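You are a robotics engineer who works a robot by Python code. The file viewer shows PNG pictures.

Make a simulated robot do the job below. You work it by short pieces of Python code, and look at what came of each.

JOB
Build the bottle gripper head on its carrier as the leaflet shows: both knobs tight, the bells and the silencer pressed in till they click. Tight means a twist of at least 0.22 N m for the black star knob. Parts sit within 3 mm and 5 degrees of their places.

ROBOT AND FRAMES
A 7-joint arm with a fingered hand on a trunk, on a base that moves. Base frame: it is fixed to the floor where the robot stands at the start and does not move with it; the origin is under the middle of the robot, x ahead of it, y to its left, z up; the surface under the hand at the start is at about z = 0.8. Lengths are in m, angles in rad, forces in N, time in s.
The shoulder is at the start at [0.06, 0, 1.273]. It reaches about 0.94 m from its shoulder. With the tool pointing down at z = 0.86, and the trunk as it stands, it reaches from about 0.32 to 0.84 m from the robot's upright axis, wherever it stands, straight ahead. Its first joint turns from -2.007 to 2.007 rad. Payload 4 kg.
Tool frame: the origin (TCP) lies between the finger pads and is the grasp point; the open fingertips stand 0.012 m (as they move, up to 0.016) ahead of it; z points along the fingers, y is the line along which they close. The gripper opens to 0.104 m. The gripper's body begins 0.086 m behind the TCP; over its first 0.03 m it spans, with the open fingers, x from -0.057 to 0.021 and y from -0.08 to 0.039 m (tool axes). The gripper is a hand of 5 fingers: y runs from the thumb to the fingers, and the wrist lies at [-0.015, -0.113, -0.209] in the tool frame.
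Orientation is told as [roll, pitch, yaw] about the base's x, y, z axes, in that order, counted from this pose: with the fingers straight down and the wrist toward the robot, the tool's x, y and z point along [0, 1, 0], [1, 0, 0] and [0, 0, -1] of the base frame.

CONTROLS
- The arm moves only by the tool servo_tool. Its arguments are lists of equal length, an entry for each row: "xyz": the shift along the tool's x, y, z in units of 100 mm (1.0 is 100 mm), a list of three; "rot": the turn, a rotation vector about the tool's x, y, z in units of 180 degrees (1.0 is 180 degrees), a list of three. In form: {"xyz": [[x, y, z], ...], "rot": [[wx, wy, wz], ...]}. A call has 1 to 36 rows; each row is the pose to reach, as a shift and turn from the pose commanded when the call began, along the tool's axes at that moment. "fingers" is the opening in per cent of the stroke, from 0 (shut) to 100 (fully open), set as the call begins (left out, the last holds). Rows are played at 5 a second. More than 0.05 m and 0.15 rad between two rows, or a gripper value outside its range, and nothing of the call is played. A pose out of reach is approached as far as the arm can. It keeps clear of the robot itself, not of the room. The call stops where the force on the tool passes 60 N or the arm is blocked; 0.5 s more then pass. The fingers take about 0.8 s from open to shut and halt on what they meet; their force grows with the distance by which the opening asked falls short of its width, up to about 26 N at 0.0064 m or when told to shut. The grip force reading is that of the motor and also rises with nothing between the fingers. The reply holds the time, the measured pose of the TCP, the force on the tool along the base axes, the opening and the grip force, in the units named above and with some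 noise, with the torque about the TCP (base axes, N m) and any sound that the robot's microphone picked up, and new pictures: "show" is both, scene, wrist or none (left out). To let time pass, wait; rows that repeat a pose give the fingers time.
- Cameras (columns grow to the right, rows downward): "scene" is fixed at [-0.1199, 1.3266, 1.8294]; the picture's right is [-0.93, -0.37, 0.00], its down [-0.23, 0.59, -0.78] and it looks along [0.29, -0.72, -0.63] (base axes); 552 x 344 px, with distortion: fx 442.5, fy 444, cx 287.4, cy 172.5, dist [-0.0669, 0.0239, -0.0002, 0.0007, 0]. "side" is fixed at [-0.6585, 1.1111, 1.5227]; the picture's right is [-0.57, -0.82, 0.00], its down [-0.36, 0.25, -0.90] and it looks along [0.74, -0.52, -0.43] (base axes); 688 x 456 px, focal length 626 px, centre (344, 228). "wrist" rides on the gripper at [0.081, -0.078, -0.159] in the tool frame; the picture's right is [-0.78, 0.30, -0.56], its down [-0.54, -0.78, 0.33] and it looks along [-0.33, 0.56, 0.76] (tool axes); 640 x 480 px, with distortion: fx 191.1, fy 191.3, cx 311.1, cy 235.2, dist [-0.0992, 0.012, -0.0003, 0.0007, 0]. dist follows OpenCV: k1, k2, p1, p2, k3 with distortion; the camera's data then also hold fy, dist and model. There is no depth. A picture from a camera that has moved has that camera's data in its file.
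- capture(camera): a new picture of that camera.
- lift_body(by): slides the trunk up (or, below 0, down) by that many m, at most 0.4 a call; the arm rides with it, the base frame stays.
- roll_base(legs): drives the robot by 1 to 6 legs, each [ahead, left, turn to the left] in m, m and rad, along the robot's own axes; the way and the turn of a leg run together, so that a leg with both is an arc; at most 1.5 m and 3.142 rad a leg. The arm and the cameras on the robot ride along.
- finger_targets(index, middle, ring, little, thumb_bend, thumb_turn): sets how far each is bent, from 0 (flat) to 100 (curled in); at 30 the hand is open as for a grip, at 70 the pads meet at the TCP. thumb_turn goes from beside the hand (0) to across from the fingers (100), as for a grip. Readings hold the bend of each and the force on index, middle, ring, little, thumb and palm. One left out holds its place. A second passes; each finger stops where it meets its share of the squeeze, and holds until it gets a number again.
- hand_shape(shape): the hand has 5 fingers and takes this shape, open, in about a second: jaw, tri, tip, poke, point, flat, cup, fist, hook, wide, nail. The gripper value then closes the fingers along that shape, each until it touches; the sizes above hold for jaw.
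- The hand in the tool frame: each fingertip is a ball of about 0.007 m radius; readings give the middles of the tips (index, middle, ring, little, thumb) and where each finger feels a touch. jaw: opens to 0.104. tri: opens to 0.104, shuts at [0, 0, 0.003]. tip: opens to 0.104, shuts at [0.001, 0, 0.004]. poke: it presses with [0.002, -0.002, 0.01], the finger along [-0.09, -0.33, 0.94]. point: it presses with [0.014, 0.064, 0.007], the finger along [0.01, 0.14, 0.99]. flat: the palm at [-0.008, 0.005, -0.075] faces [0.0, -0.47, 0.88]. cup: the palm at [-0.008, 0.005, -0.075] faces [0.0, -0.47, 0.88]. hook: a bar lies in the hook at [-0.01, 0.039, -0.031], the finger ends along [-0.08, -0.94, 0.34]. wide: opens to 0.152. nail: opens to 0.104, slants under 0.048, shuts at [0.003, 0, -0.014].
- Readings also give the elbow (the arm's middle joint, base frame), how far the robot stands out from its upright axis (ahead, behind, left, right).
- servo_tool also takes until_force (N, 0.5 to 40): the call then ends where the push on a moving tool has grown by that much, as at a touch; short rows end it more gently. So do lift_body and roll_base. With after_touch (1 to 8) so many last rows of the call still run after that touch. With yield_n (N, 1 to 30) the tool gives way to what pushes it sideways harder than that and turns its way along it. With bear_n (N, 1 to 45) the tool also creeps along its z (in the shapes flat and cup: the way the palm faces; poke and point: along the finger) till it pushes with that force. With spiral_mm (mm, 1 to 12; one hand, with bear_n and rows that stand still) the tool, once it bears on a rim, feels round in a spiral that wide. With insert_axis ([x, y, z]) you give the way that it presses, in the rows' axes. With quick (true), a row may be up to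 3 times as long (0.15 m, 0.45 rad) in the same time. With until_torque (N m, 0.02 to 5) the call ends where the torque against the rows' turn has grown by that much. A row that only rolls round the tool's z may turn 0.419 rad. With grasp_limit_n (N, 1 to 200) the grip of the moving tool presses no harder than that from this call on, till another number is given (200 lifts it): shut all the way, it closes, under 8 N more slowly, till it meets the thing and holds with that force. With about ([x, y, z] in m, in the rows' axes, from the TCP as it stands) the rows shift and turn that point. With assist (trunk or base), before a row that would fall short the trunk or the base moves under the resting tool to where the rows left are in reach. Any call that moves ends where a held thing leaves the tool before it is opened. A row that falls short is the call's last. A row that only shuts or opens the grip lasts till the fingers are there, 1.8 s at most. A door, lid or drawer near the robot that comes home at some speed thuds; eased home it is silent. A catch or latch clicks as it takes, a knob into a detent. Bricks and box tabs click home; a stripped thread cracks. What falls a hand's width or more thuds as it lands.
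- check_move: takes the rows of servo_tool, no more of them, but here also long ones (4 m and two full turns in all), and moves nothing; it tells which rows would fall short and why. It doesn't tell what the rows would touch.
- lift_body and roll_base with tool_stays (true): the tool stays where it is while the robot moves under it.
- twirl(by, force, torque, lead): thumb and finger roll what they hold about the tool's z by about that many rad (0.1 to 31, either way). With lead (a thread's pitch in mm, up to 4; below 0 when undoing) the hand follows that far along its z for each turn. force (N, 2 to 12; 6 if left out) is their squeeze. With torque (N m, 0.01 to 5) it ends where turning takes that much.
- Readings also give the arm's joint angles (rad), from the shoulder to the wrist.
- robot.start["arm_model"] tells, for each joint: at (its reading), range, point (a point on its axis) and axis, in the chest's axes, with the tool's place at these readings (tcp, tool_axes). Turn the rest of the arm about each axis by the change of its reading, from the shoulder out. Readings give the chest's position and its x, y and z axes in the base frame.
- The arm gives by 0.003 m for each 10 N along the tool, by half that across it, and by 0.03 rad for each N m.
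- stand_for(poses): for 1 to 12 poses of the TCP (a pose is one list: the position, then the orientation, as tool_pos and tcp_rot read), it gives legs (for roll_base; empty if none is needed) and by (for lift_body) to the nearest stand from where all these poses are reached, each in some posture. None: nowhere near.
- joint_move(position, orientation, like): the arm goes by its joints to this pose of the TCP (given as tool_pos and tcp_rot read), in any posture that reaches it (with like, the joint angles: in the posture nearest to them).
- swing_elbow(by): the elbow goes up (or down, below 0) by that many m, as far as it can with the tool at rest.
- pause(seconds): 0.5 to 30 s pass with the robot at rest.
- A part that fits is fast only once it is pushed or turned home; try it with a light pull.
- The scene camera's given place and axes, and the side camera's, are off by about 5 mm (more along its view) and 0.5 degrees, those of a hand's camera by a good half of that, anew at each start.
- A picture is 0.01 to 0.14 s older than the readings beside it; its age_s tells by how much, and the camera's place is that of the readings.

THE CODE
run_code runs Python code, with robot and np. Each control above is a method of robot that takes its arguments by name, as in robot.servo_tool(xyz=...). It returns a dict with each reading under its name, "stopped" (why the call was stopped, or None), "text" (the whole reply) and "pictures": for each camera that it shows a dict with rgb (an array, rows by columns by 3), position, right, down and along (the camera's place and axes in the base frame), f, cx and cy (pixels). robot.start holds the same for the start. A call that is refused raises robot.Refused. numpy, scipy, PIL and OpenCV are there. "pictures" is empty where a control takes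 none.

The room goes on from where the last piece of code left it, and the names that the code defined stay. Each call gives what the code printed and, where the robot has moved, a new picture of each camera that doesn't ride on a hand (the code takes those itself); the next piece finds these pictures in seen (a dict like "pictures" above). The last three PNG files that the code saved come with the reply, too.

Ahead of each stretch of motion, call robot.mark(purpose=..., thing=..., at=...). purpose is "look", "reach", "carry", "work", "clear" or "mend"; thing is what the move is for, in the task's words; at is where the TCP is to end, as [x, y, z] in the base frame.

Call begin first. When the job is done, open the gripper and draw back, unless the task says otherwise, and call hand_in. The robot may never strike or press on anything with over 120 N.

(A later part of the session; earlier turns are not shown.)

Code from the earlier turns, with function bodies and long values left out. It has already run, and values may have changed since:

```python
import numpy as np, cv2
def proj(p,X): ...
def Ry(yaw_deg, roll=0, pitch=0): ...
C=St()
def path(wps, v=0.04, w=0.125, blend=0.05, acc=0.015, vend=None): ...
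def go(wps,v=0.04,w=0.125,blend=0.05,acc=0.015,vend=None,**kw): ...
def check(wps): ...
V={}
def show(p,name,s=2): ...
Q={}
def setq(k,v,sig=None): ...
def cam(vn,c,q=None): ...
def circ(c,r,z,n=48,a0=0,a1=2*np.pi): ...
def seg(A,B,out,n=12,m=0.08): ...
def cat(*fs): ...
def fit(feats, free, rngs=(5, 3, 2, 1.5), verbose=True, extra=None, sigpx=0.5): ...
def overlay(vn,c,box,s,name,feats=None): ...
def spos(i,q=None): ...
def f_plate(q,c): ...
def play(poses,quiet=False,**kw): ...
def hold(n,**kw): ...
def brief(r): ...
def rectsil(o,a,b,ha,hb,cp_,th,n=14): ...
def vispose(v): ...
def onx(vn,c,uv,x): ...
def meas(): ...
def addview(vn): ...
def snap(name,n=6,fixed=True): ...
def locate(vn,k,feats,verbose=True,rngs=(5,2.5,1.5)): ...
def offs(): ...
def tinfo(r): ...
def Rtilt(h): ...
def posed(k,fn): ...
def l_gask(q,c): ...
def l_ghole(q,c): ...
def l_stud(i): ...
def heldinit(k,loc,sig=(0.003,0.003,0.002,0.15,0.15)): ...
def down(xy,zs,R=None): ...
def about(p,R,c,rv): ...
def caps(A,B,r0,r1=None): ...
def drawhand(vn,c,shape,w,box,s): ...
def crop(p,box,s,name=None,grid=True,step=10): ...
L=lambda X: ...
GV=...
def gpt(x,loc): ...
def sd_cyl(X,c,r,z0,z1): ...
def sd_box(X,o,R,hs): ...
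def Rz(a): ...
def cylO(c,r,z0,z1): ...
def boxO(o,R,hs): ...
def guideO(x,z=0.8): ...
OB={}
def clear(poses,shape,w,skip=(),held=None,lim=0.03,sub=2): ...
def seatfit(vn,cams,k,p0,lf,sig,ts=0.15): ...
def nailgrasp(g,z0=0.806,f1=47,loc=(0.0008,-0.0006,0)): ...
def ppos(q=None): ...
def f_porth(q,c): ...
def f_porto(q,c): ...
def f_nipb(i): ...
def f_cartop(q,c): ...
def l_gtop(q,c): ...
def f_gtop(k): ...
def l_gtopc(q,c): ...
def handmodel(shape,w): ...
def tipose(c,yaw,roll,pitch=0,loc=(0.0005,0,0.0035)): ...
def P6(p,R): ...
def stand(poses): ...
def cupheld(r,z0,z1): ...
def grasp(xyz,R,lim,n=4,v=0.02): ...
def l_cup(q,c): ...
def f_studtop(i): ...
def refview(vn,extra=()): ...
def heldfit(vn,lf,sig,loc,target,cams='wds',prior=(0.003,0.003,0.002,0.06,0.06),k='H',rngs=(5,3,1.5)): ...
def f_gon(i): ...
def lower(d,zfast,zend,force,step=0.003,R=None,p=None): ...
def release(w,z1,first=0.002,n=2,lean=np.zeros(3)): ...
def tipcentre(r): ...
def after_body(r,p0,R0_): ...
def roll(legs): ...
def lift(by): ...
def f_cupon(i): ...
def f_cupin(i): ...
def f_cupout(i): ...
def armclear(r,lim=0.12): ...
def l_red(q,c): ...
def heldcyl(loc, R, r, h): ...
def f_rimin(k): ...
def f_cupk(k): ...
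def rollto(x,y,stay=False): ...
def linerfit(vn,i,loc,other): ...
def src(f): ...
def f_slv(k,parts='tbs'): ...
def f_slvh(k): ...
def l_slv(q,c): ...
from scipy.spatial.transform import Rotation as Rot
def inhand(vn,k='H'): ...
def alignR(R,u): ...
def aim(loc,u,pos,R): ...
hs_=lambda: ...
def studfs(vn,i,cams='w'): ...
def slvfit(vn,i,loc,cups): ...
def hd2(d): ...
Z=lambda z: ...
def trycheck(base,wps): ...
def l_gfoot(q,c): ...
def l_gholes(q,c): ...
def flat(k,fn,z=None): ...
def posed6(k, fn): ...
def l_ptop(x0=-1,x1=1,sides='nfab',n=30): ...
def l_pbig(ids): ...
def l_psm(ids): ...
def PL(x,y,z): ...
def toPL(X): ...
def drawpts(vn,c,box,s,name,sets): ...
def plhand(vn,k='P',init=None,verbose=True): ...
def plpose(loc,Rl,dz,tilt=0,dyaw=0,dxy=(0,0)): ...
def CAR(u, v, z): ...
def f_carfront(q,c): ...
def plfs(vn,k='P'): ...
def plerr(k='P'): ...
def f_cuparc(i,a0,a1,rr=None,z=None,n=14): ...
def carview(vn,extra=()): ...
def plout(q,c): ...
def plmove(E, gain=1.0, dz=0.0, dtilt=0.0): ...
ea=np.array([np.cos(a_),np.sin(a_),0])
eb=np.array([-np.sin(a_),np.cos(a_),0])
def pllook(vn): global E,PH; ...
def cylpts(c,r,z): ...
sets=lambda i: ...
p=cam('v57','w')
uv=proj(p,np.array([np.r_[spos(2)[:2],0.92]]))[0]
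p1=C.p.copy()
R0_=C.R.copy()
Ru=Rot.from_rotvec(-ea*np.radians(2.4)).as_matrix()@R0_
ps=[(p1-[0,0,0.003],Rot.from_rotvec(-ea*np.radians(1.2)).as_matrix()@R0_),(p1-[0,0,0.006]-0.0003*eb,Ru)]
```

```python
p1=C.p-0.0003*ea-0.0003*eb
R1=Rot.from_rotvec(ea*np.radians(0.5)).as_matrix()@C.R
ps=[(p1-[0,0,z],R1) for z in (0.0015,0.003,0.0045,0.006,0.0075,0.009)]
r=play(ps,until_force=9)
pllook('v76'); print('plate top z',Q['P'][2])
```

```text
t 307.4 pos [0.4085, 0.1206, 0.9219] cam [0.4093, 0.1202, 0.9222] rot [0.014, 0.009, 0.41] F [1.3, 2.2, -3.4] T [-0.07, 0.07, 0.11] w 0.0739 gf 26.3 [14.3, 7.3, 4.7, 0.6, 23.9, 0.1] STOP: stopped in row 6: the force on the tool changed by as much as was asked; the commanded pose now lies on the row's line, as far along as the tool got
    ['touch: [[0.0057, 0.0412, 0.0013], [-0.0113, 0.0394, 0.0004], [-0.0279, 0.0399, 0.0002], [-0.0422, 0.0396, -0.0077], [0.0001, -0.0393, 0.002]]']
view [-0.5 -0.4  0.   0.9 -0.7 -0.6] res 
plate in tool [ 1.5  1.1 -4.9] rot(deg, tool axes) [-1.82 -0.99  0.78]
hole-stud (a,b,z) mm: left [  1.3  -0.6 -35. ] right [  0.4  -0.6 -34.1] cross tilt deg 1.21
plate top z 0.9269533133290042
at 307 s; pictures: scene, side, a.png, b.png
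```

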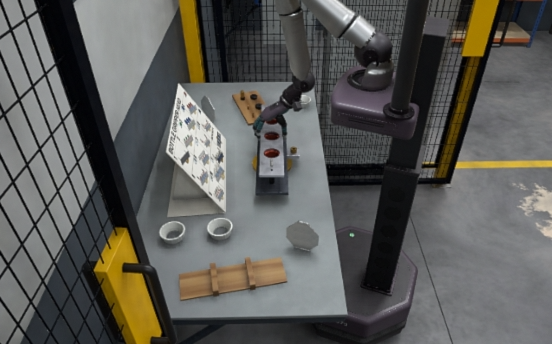

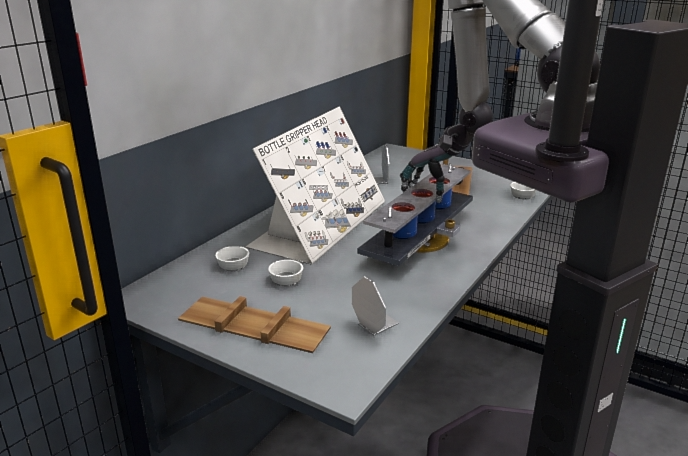

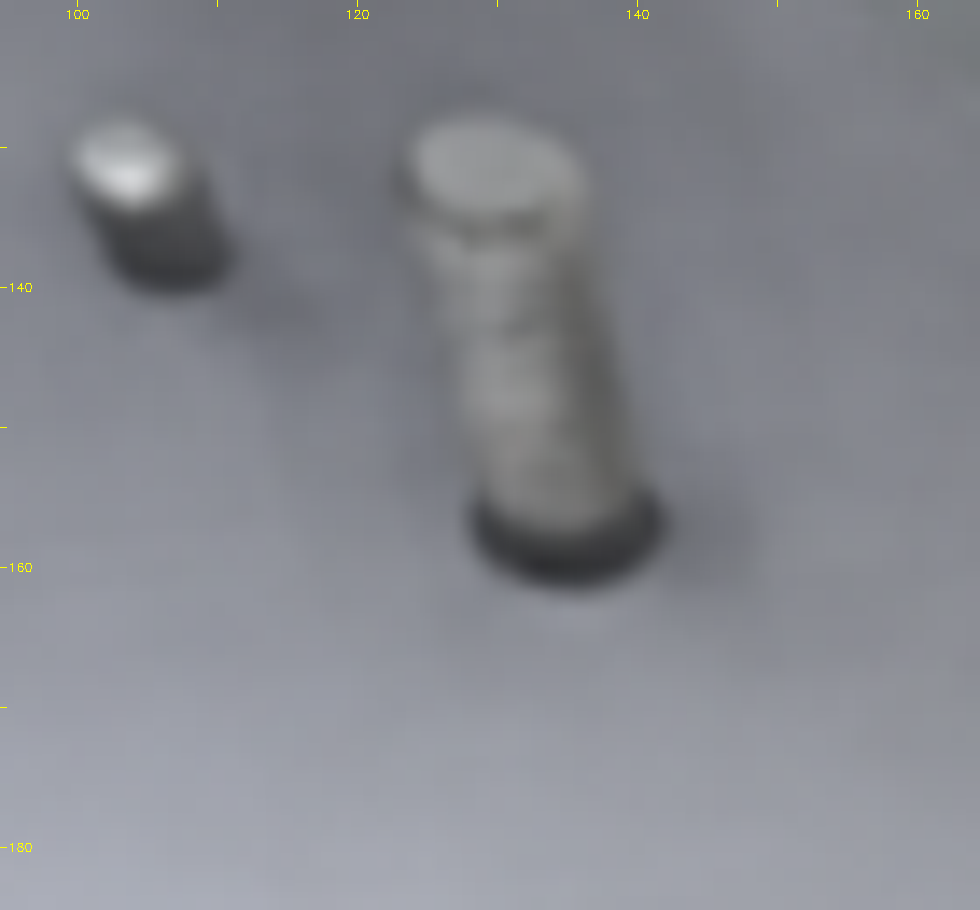

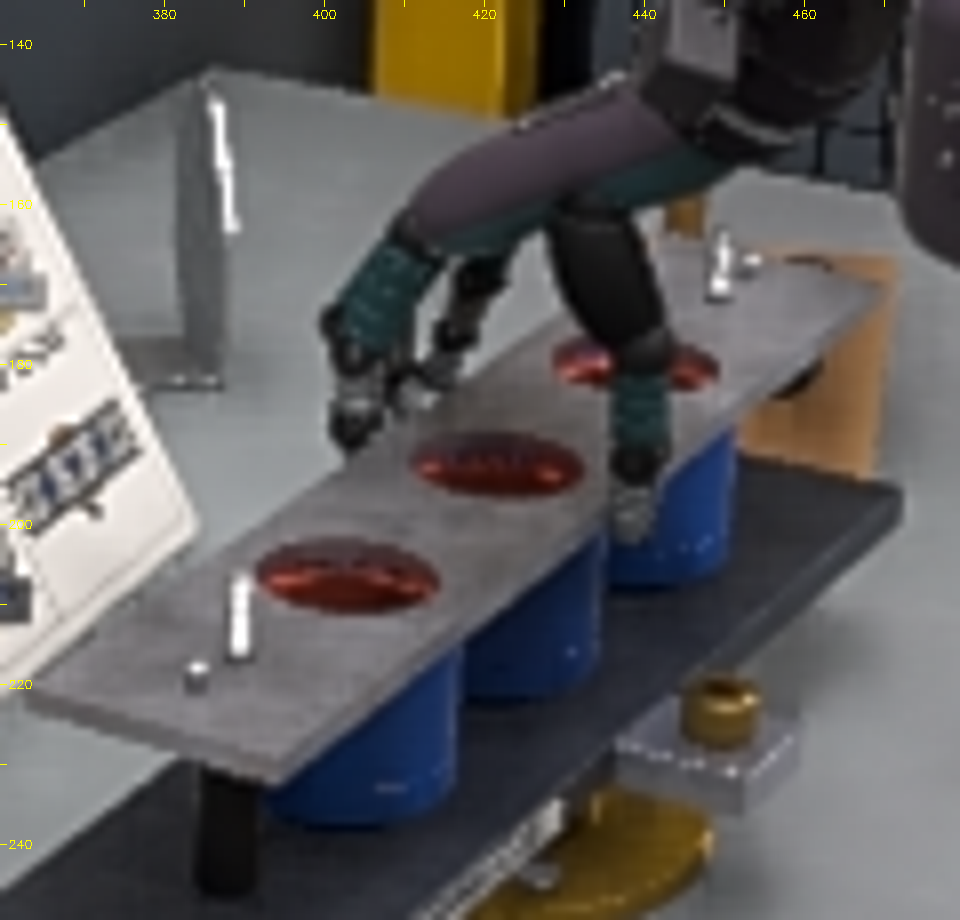

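```python
setq('gd1',Q['gd1'],[0.01,0.01,0.1])
def l_gbig(q,c): return circ([0,0],q['gf'][2],q['gf'][5],16)
fs=[('v60','w',flat('gd1',l_gfoot),'l'),('v60','w',flat('gd1',l_gbig),'k'),('v47','w',flat('gd1',l_gfoot),'l'),('v47','w',flat('gd1',l_gholes),'k')]
fit(fs,['gd1'],rngs=(4,2,1.5)); print(np.degrees(Q['gd1'][2]))
def gup(k,u,z=None):
    x,y,a=Q[k][:3]; R=Rot.from_rotvec([0,0,a]).as_matrix(); o=np.array([x,y,0.8003 if z is None else z])
    vs=[np.array([u,*GV[n]]) for n in ('BL','LL','LU','TL','TR','RU','RL','BR')]
    return np.array([o+R@(A+(B-A)*t) for A,B in zip(vs[:-1],vs[1:]) for t in np.linspace(0,1,8)])
drawpts('v60','w',(5,185,125,305),8,'a.png',[(gup('gd1',0.040),(255,255,0)),(gup('gd1',0.043),(255,0,255))])
drawpts('v47','w',(235,70,335,195),8,'b.png',[(gup('gd1',0.040),(255,255,0)),(gup('gd1',0.043),(255,0,255))])
OB['gd1']=guideO(Q['gd1']); OB['gd2']=guideO(Q['gd2'])
OB['plate']=boxO(np.r_[Q['car'][:2],0.922],Rot.from_rotvec([0,0,Q['car'][2]+np.pi/2]).as_matrix(),np.array([0.22,0.04,0.004]))
y1=np.degrees(Q['gd1'][2]); g1=np.r_[Q['gd1'][:2],0]+0.0413*hd2(y1)
p0=C.p.copy(); RG=Ry(y1)
wps=[(p0+[0,0,0.07],C.R),(np.array([0.29,0.33,1.0]),Ry(65)),(g1+Z(0.975),RG),(g1+Z(0.93),RG)]
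ps=path(wps,v=0.04,blend=0.04)
print(len(ps),clear(ps[1:]+[(g1+Z(0.885),RG)],'jaw',0.05,lim=0.05)); print(check(ps+[(g1+Z(0.885),RG)]).split('\n')[0])
```

```text
n 98 med|e| 0.233
  gd1 [0.1668 0.4331 1.6374] +- [0.1 0.1 6.8]
93.8144596436678
16 [('gd1', 22, 'thumb', 15), ('plate', 26, 'middle', 0), ('stud1', 32, 'index', 4.5), ('cup2', 35, 'middle', 0)]
every row is in reach
at 307 s; pictures: scene, side, a.png, b.png
```

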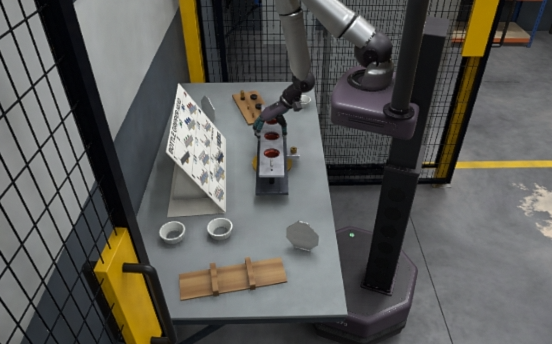

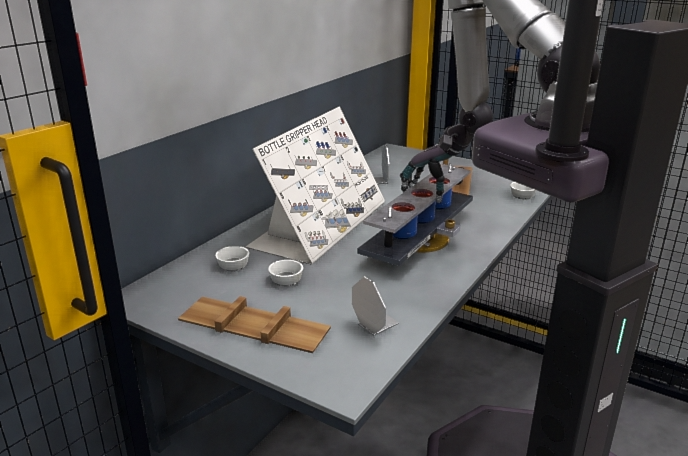

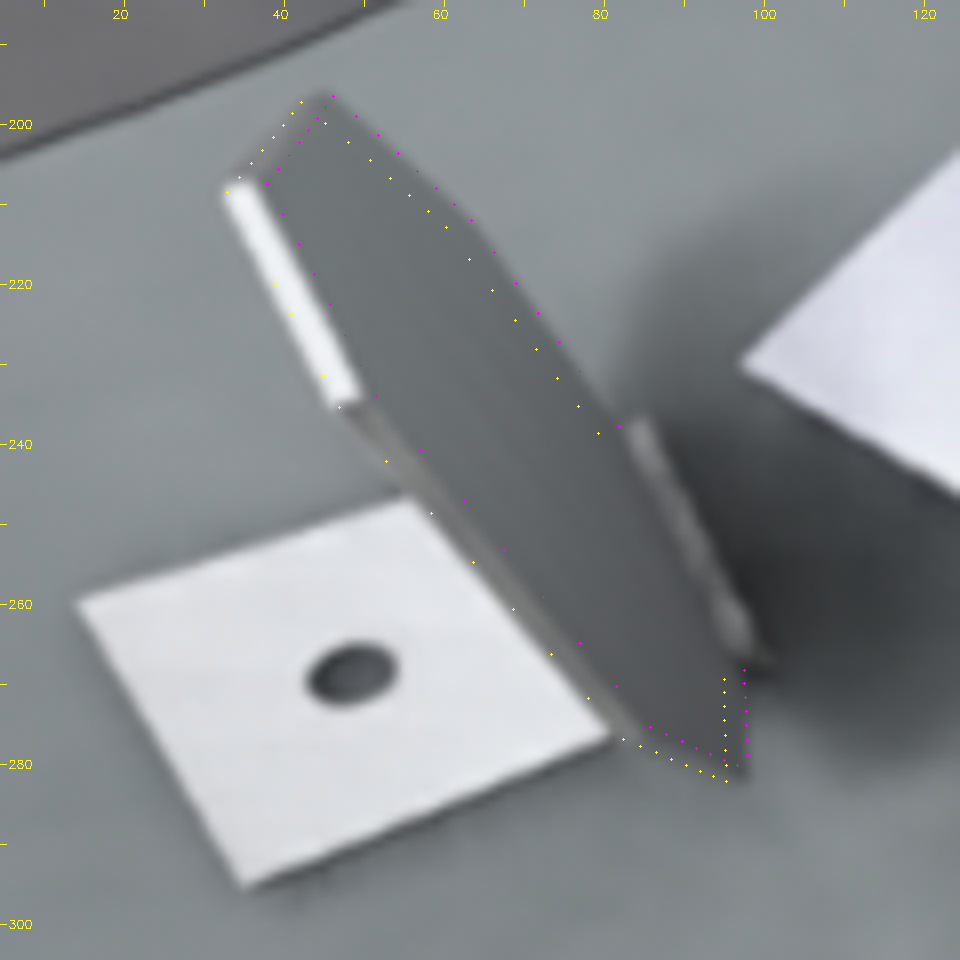

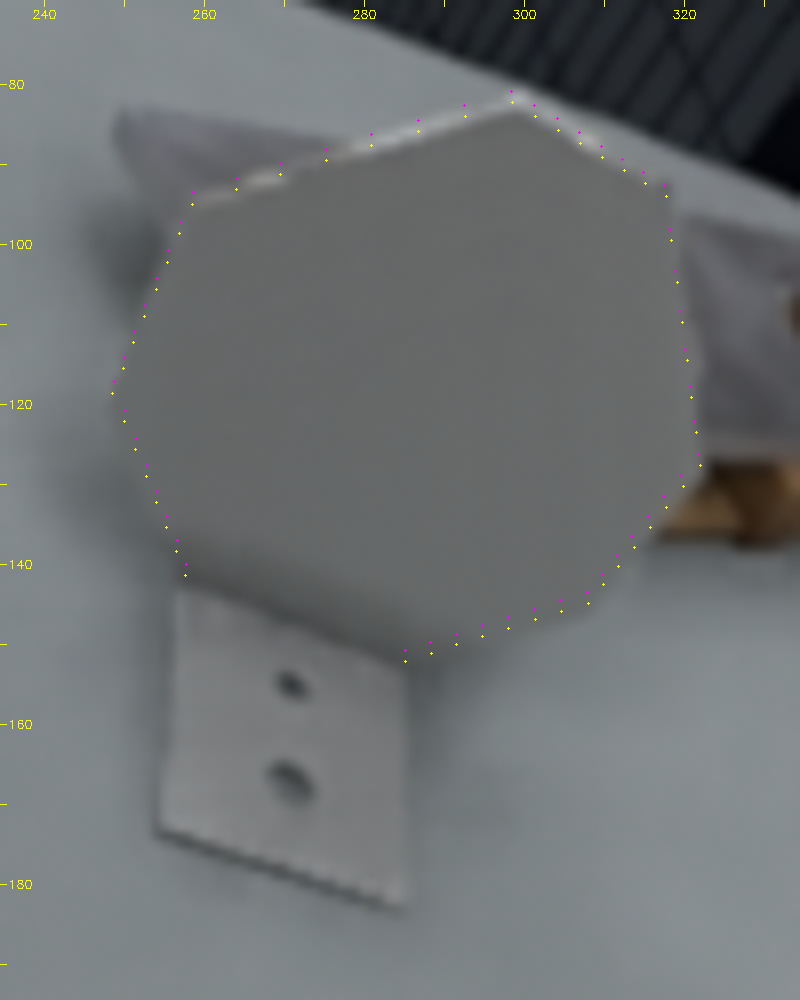

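```python
robot.mark(purpose="clear",thing="long plate",at=[0.408,0.121,0.955])
p0=C.p.copy()
r=play([(p0+[0,0,z],C.R) for z in (0,0,0.004,0.016,0.033)],fingers=100)
snap('v77')
robot.mark(purpose="reach",thing="near guide",at=[0.164,0.474,0.93])
wps=[(np.array([0.39,0.15,1.005]),Ry(28)),(np.array([0.28,0.33,1.015]),Ry(65)),(g1+Z(0.975),RG),(g1+Z(0.93),RG)]
r=go(wps,v=0.04,blend=0.04,fingers=45)
snap('v78')
fs=[('v78','w',flat('gd1',l_gfoot),'la'),('v78','w',flat('gd1',l_gholes),'k')]
setq('gd1',Q['gd1'],[0.01,0.01,0.1])
fit(fs,['gd1'],rngs=(4,2,1.5)); print(np.degrees(Q['gd1'][2]))
drawpts('v78','w',(200,190,360,350),6,'a.png',[(gup('gd1',0.040),(255,255,0)),(gup('gd1',0.043),(255,0,255)),(flat('gd1',l_gfoot)(Q,np.zeros(3))[0],(0,255,255)),(flat('gd1',l_gholes)(Q,np.zeros(3))[0],(0,255,255))])
```

```text
t 310.1 pos [0.4076, 0.118, 0.9548] cam [0.408, 0.1195, 0.9527] rot [0.014, 0.012, 0.415] F [0.3, 0.3, -0.2] T [0.0, 0.01, -0.02] w 0.1012 gf 0.1 [0.1, 0.1, 0.1, 0.1, 0.1, 0.0]  
t 313.9 pos [0.1652, 0.4711, 0.9318] cam [0.1641, 0.4712, 0.9324] rot [0.005, -0.008, 1.627] F [0.3, -0.3, 0.1] T [0.02, 0.0, 0.04] w 0.0457 gf 0.1 [0.0, 0.1, 0.0, 0.0, 0.0, 0.0]  
n 64 med|e| 0.09
  gd1 [0.1659 0.4322 1.6342] +- [0.1 0.1 7.7]
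93.63005083222559
at 314 s; pictures: scene, side, a.png
```

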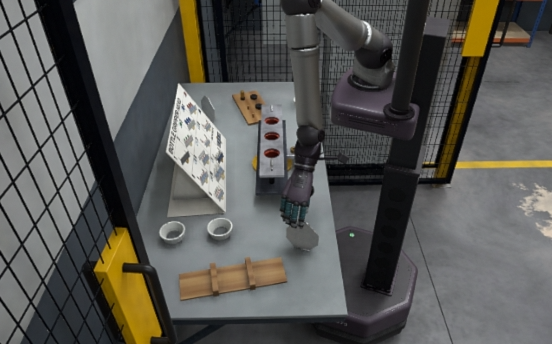

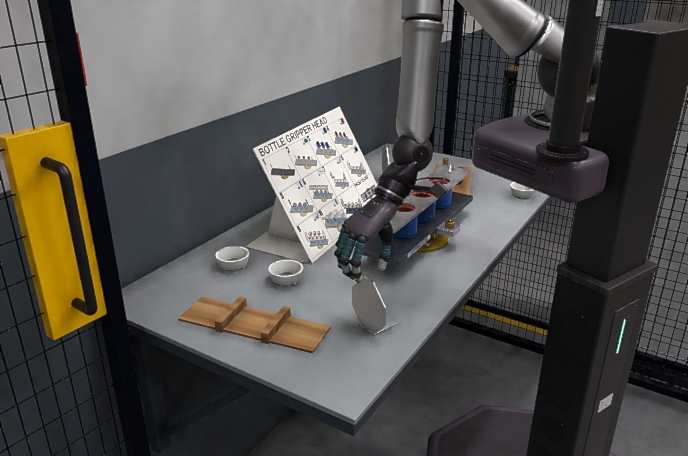

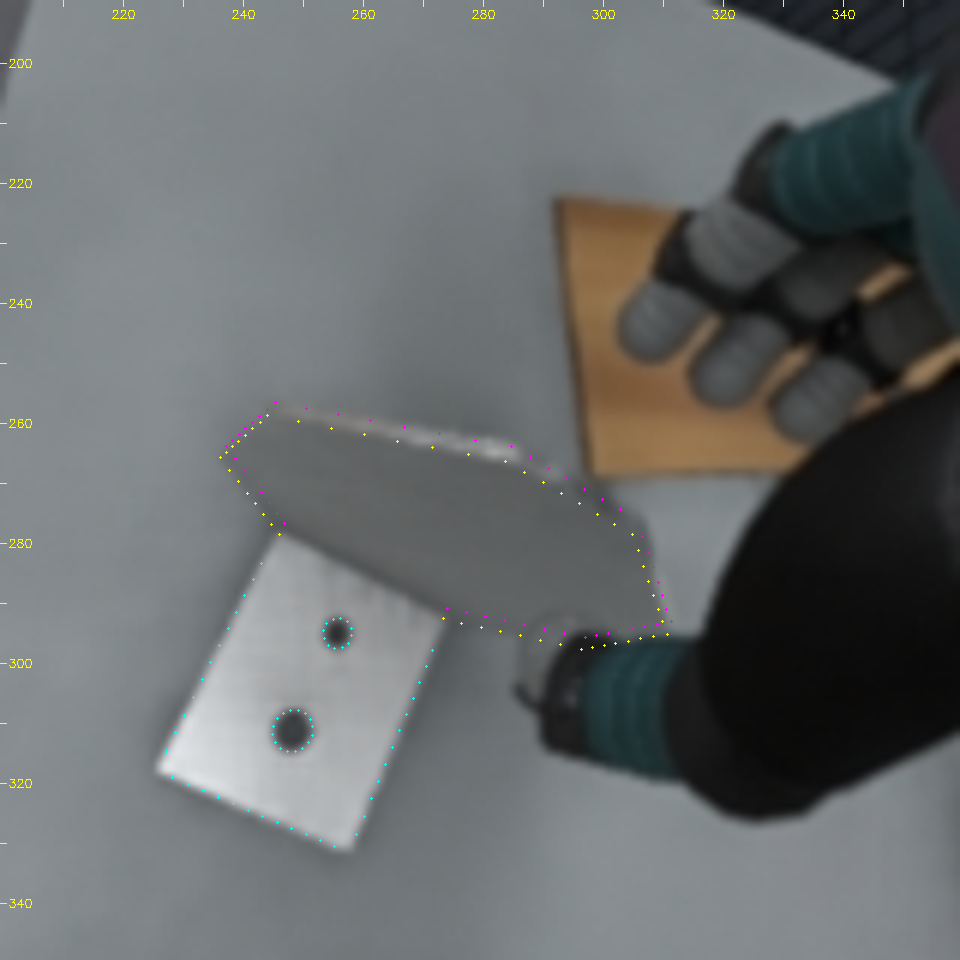

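```python
y1=np.degrees(Q['gd1'][2]); g1=np.r_[Q['gd1'][:2],0]+0.0415*hd2(y1)
pm,Rm=meas(); Rc_=Ry(y1)@Rm.T@C.R
t=C.p+(g1+Z(0.881)-pm)*[0.7,0.7,1]
robot.mark(purpose="reach",thing="near guide",at=[0.163,0.474,0.881])
r=go([(np.r_[t[:2],C.p[2]-0.015],Rc_),(t,Rc_)],v=0.02,acc=0.008,blend=0.004,fingers=30)
snap('v79')
fs=[('v79','w',flat('gd1',l_gfoot),'la'),('v79','w',flat('gd1',l_gholes),'k')]
fit(fs,['gd1'],rngs=(3,1.5)); tv,Rv=vispose('v79')
y1=np.degrees(Q['gd1'][2]); g1=np.r_[Q['gd1'][:2],0.881]+0.0415*hd2(y1)
print('upright in tool',Rv.T@(g1-tv),y1,r['fingertips'])
```

```text
t 315.5 pos [0.1637, 0.4747, 0.883] cam [0.1635, 0.4739, 0.883] rot [0.004, 0.001, 1.634] F [-0.3, -0.4, -0.4] T [0.0, 0.0, 0.01] w 0.0292 gf 0.1 [0.1, 0.0, 0.0, 0.1, 0.1, 0.0]  
n 64 med|e| 0.083
  gd1 [0.1669 0.4325 1.6301] +- [0.1 0.1 6.6]
upright in tool [-0.00078129 -0.0006264   0.0019968 ] 93.40033067570495 [[0.0054, 0.0219, 0.0038], [-0.0112, 0.0233, 0.0048], [-0.0272, 0.0228, -0.0007], [-0.0429, 0.0252, -0.0115], [-0.0009, -0.0236, 0.003]]
at 315 s; pictures: scene, side
```

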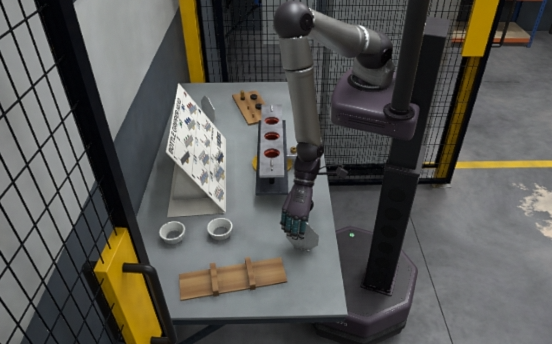

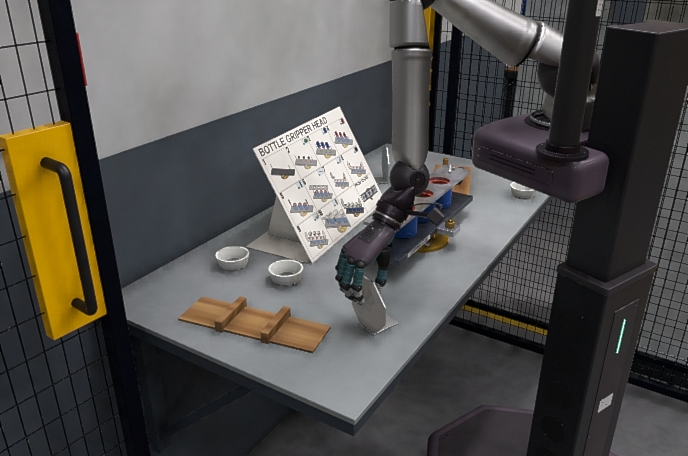

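```python
r=hold(3,fingers=0,grasp_limit_n=16); tinfo(r); print(r['fingertips'])
def to6(k,tv,Rv,loc,Rl,sig):
    Ro=Rv@Rl; yaw=np.arctan2(Ro[1,0],Ro[0,0]); T=Ro@Rot.from_rotvec([0,0,-yaw]).as_matrix(); tl=Rot.from_matrix(T).as_rotvec()
    setq(k,np.r_[tv+Rv@loc,tl[:2],yaw+tl[2]],sig)
def R6(v): return Rot.from_rotvec([v[3],v[4],0]).as_matrix()@Rot.from_rotvec([0,0,v[5]]).as_matrix()
def l_gup(names,u):
    def f(q,c):
        o=[]
        for a,b in zip(names[:-1],names[1:]):
            A=np.array([u,*GV[a]]);B=np.array([u,*GV[b]]); m=(A+B)/2-[u,0,0.055]; d=(B-A)/np.linalg.norm(B-A); n=m-d*(m@d)
            o.append(seg(A,B,n/np.linalg.norm(n),7,0.12))
        return cat(*o)
    return f
def ghand(vn,init,extra=(),k='G',sig=(0.003,0.003,0.002,0.04,0.04,0.04),rngs=(5,2.5,1.5),base=True):
    tv,Rv=vispose(vn); to6(k,tv,Rv,*init,sig)
    fs=([(vn,'w',posed6(k,l_gfoot),'la'),(vn,'w',posed6(k,l_gholes),'la')] if base else [])+list(extra)
    fit(fs,[k],rngs=rngs,verbose=False)
    v=Q[k]; loc,Rl=Rv.T@(v[:3]-tv),Rv.T@R6(v)
    print('guide in tool',np.round(loc*1000,1),'rot vs init',np.round(np.degrees(Rot.from_matrix(Rl@init[1].T).as_rotvec()),2),'tilt',np.round(np.degrees(v[3:5]),2),'z',round(v[2],4))
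    return loc,Rl
tv,Rv=vispose('v79'); GH0=(Rv.T@(np.r_[Q['gd1'][:2],0.8003]-tv),Rv.T@Rot.from_rotvec([0,0,Q['gd1'][2]]).as_matrix())
print(GH0)
snap('v80'); GH=ghand('v80',GH0)
overlay('v80','w',(210,210,350,350),7,'a.png')
```

```text
t 317.4 pos [0.1638, 0.4749, 0.8828] cam [0.1636, 0.4741, 0.8829] rot [0.004, 0.001, 1.634] F [-0.1, 0.1, -0.5] T [0.01, 0.0, 0.04] w 0.0 gf 16.2 [9.5, 2.6, 1.9, 0.0, 13.9, 0.0]  
    ['mean force: [0.13, -0.1, 0.06]', 'touch: [[0.0055, 0.0018, 0.0044], [-0.0104, -0.001, 0.003], [-0.0272, -0.0031, 0.0008], -, [-0.0001, -0.0032, 0.0026]]']
  tip 0 [0.0059, 0.0061, 0.005] touch-centre [-0.4 -4.3 -0.6] 9.5
  tip 1 [-0.0106, 0.0052, 0.0027] touch-centre [ 0.2 -6.2  0.3] 2.6
  tip 4 [0.0013, -0.0073, 0.003] touch-centre [-1.4  4.1 -0.4] 13.9
[[0.0059, 0.0061, 0.005], [-0.0106, 0.0052, 0.0027], [-0.0287, 0.0021, 0.0013], [-0.0429, 0.0016, -0.0128], [0.0013, -0.0073, 0.003]]
(array([-0.00091018, -0.0419667 ,  0.08278103]), array([[-0.00455428,  0.99998176,  0.00396753],
       [ 0.9999875 ,  0.00456242, -0.00204447],
       [-0.00206254,  0.00395817, -0.99999004]]))
guide in tool [  4.1 -41.   83.2] rot vs init [-0.04 -0.52  6.69] tilt [ 0.04 -0.53] z 0.7997
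at 317 s; pictures: scene, side, a.png
```

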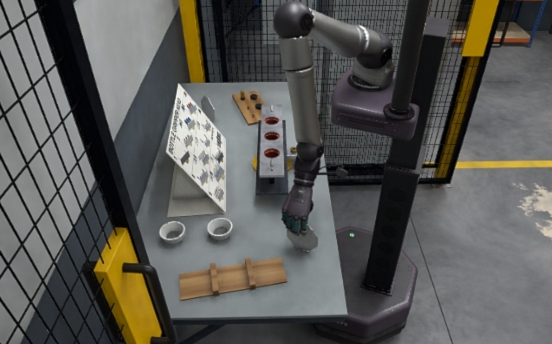

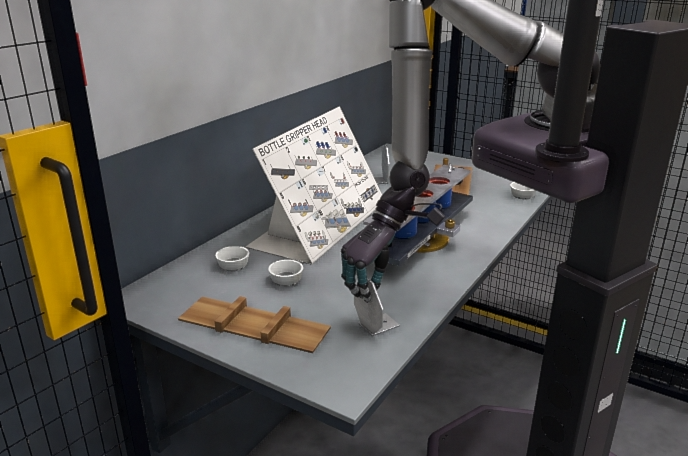

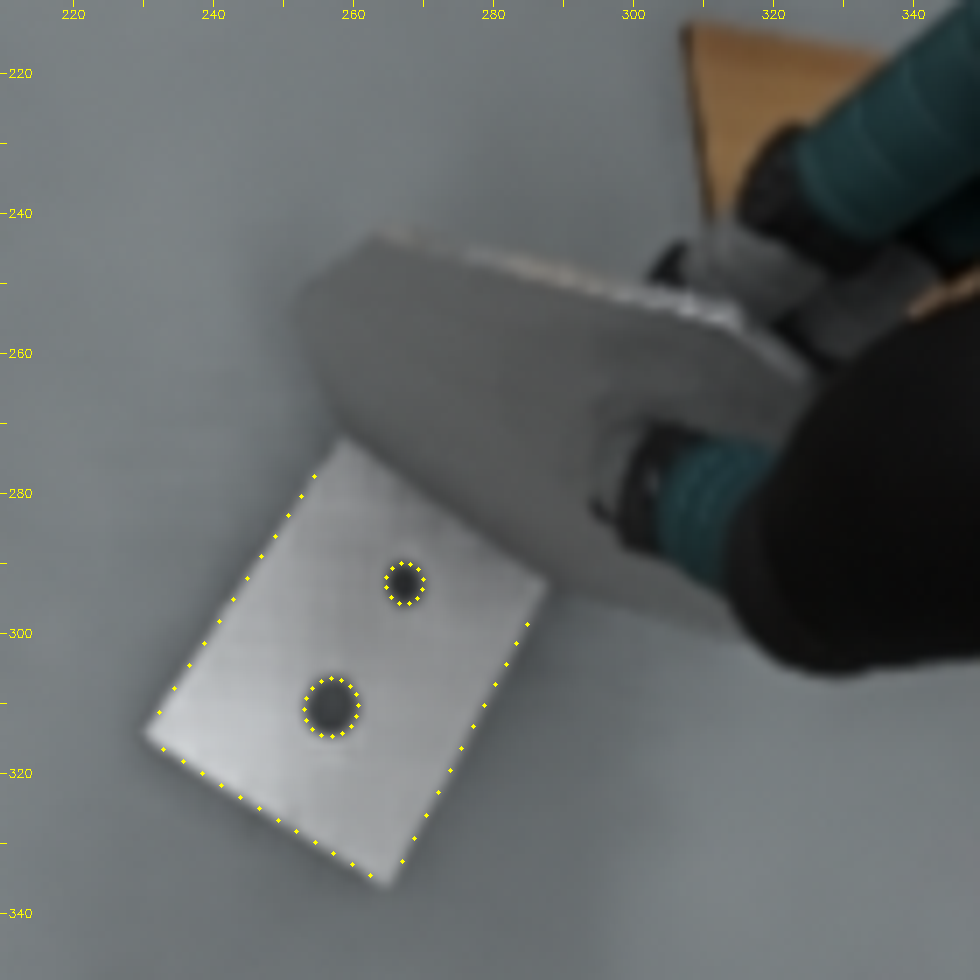

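```python
OB.pop('gd1',None)
def gheld(GH):
    loc,Rl=GH; P_=[[u,v,0.0015] for u in np.linspace(-0.018,0.045,8) for v in np.linspace(-0.023,0.023,5)]
    P_+=[[0.0415,v,z] for z in np.linspace(0.01,0.07,7) for v in np.linspace(-1,1,9)*min(0.047,0.022+z*0.75)]
    X=np.array(P_)@Rl.T+loc; return np.c_[X,np.full(len(X),0.003)]
def gpose(GH,i,z):
    loc,Rl=GH; Ro=Rot.from_rotvec([0,0,Q['car'][2]+(np.pi/2 if i==1 else -np.pi/2)]).as_matrix(); R=Ro@Rl.T
    return np.r_[spos(i)[:2]+SOFF[i],z]-R@loc,R
SOFF={1:0.0009*ea[:2]-0.0005*eb[:2],2:0.0004*ea[:2]-0.0005*eb[:2]}
pT,RT=gpose(GH,1,0.9535+0.008)
p0=C.p.copy()
wps=[(p0+[0,0,0.06],C.R),(np.array([0.20,0.44,1.045]),Ry(100)),(pT+[-0.02,0.02,0.03],RT),(pT+[0,0,0.014],RT),(pT,RT)]
ps=path(wps,v=0.03,acc=0.01)
print(len(ps),clear(ps[1:],'jaw',0.003,lim=0.05,held=gheld(GH))); print(check(ps+[(pT-[0,0,0.036],RT)]).split('\n')[0])
```

```text
15 [('stud1', 7, 'held', 13), ('table', 23, 'held', 0), ('plate', 34, 'held', 13), ('slv1', 43, 'held', 13), ('cup1', 46, 'held', 13)]
every row is in reach
at 317 s; pictures: scene, side
```

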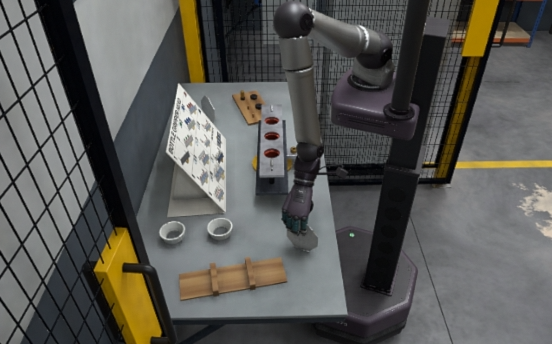

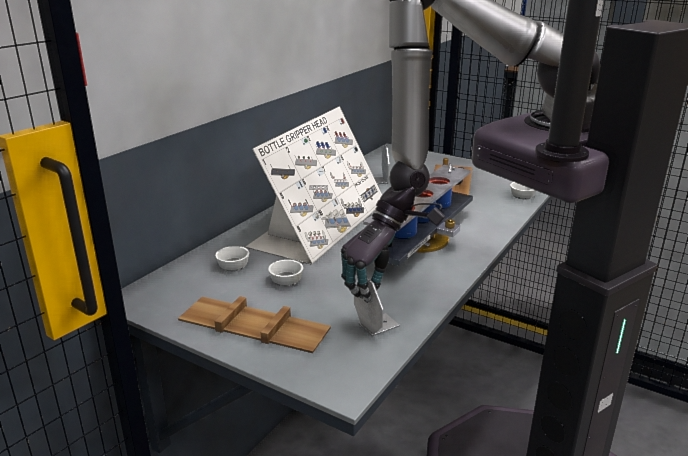

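```python
robot.mark(purpose="carry",thing="near guide onto the left stud",at=[round(float(x),3) for x in pT])
r=play(ps); tinfo(r)
snap('v81'); show(V['v81']['w'],'w.png')
GH=ghand('v81',GH)
overlay('v81','w',(190,210,350,370),6,'a.png')
```

```text
t 320.9 pos [0.3281, 0.3132, 1.0482] cam [0.3283, 0.3152, 1.047] rot [0.013, -0.008, 2.083] F [0.4, 0.2, -2.8] T [0.04, 0.01, 0.01] w 0.0 gf 15.3 [10.7, 2.2, 2.6, 0.0, 15.5, 0.0]  
    ['touch: [[0.0065, 0.0013, 0.0046], [-0.0101, -0.0003, 0.0037], [-0.0275, -0.0054, 0.0012], -, [-0.0016, -0.0018, 0.0033]]']
  tip 0 [0.005, 0.0055, 0.0038] touch-centre [ 1.5 -4.2  0.8] 10.7
  tip 1 [-0.0112, 0.0039, 0.0035] touch-centre [ 1.1 -4.2  0.2] 2.2
  tip 4 [-0.0001, -0.0068, 0.0034] touch-centre [-1.5  5.  -0.1] 15.5
guide in tool [  4.1 -38.7  84.1] rot vs init [0.24 0.52 3.43] tilt [-0.    0.64] z 0.9635
at 321 s; pictures: scene, side, w.png, a.png
```

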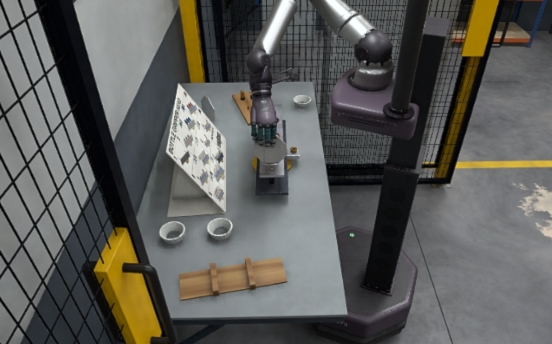

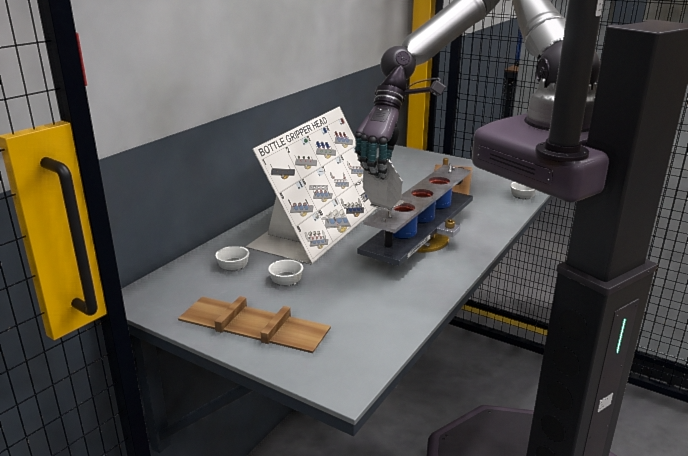

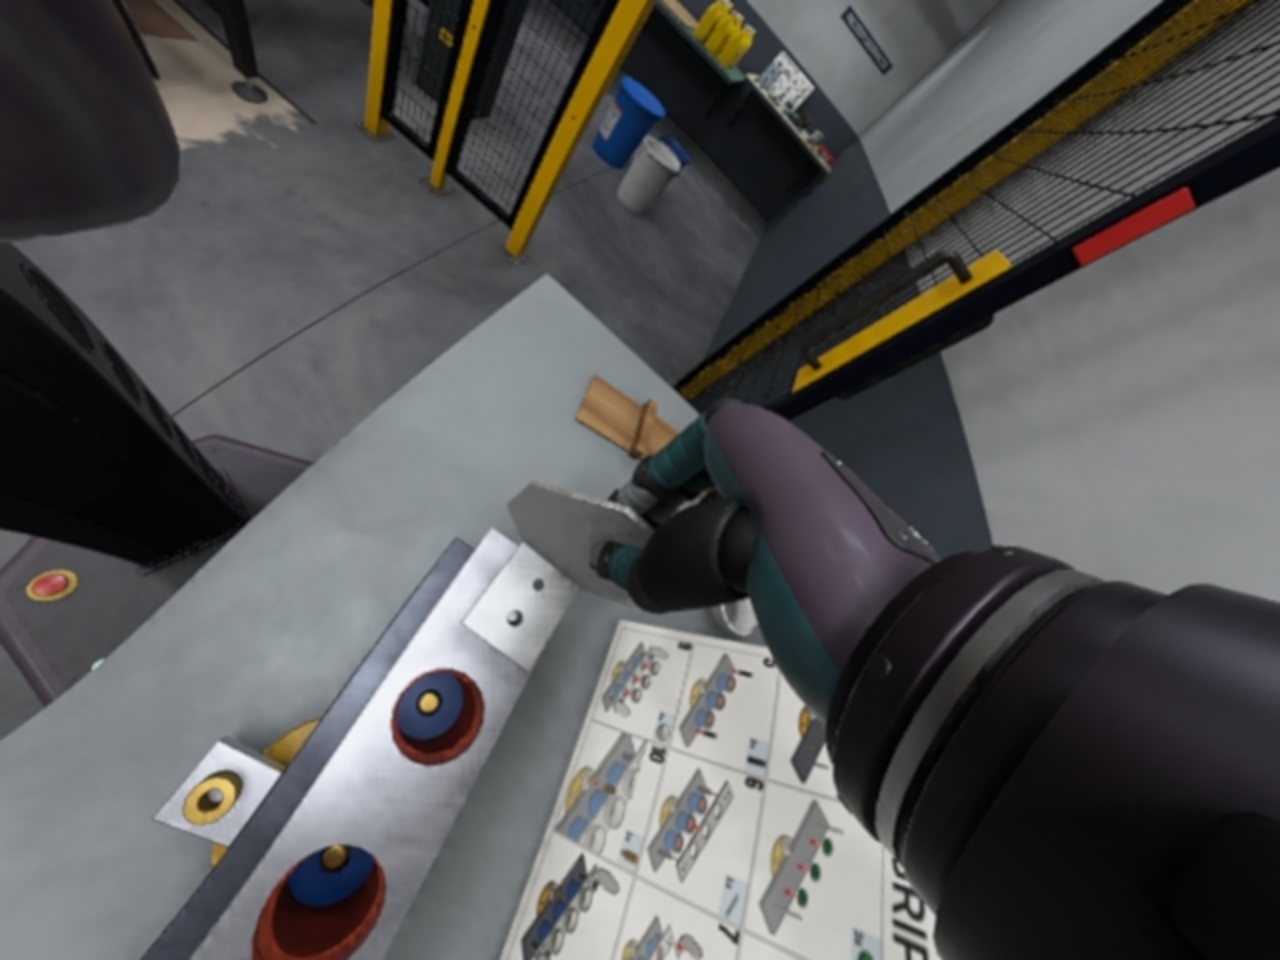

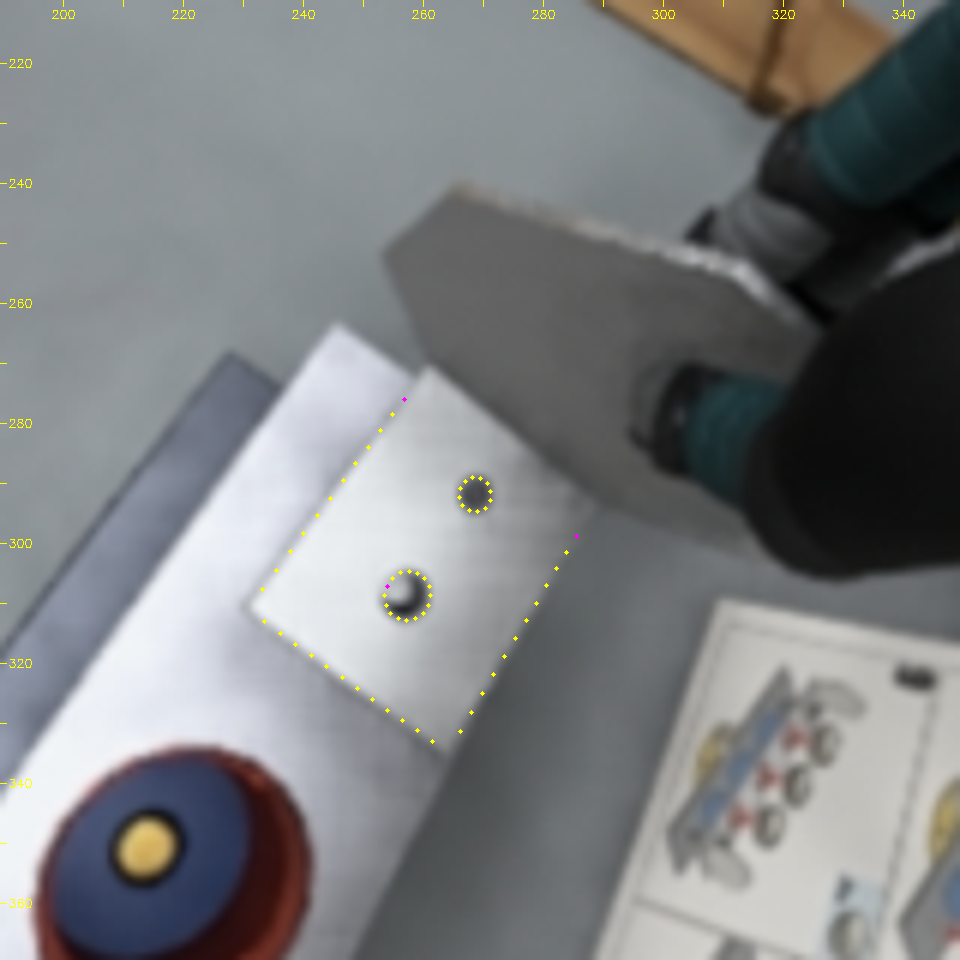

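```python
carview('v77',[('v77','w',f_cuparc(1,-30,80),'b')][:0])
setq('P',[0.4095,0.1230,0.926,0,0,Q['car'][2]-np.pi/2],[0.003,0.003,0.003,0.01,0.01,0.01])
fit(plfs('v77'),['P'],rngs=(3,1.5)); E=plerr()
overlay('v77','w',(30,110,430,380),3,'b.png')
def f_stop(i): return lambda q,c: circ(q['S%d'%i][:2],0.0032,q['S%d'%i][2],12)
for i in (1,2): setq('S%d'%i,np.r_[spos(i)[:2]+SOFF[i],0.9535],[0.001,0.001,0.001])
fs=[('v81','w',posed6('P',l_ptop(-0.98,0.0,'n',24)),'la'),('v81','w',posed6('P',l_ptop(-0.6,0.0,'f',16)),'la'),('v81','w',posed6('P',l_pbig([-1,0])),'la'),('v81','w',f_porto,'y')]
fit(fs,['v_v81'],rngs=(3,1.5))
fs_=list(fit.feats)
GH=ghand('v81',GH)
overlay('v81','w',(70,240,330,480),4,'a.png',feats=fs_+list(fit.feats)+[('v81','w',f_stop(1),'l')])
def gerr(i):
    v=Q['G']; d=v[:3]-Q['S%d'%i]; yaw=(v[5]-(Q['P'][5]+(np.pi if i==1 else 0))+np.pi)%(2*np.pi)-np.pi
    print('guide-stud xy z mm',np.round(d*1000,1),'yaw deg',round(np.degrees(yaw),2),'tilt',np.round(np.degrees(v[3:5]),2))
    return d,yaw
d,yw=gerr(1)
overlay('v81','w',(245,296,272,322),30,'c.png',feats=list(fit.feats)+[('v81','w',f_stop(1),'l')])
```

```text
view [ 0.7 -0.8 -0.7  0.6  0.9  0.1] res 
n 111 med|e| 0.137
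  P [ 4.0970e-01  1.2280e-01  9.2570e-01 -1.5000e-03 -2.0000e-04 -1.1739e+00] +- [0.1 0.1 0.4 4.2 5.7 1.2]
hole-stud (a,b,z) mm: left [  0.9  -0.6 -36. ] right [  0.3  -0.6 -35.5] cross tilt deg -0.02
n 104 med|e| 0.12
  v_v81 [-0.0003  0.0015 -0.0014 -0.0036  0.0019 -0.0019] +- [0.3 0.4 0.4 1.2 1.1 1. ]
guide in tool [  4.  -38.7  84.3] rot vs init [ 0.11 -0.09  0.17] tilt [-0.08  0.35] z 0.963
guide-stud xy z mm [ 0.7 -2.   9.5] yaw deg -3.89 tilt [-0.08  0.35]
at 321 s; pictures: b.png, a.png, c.png
```

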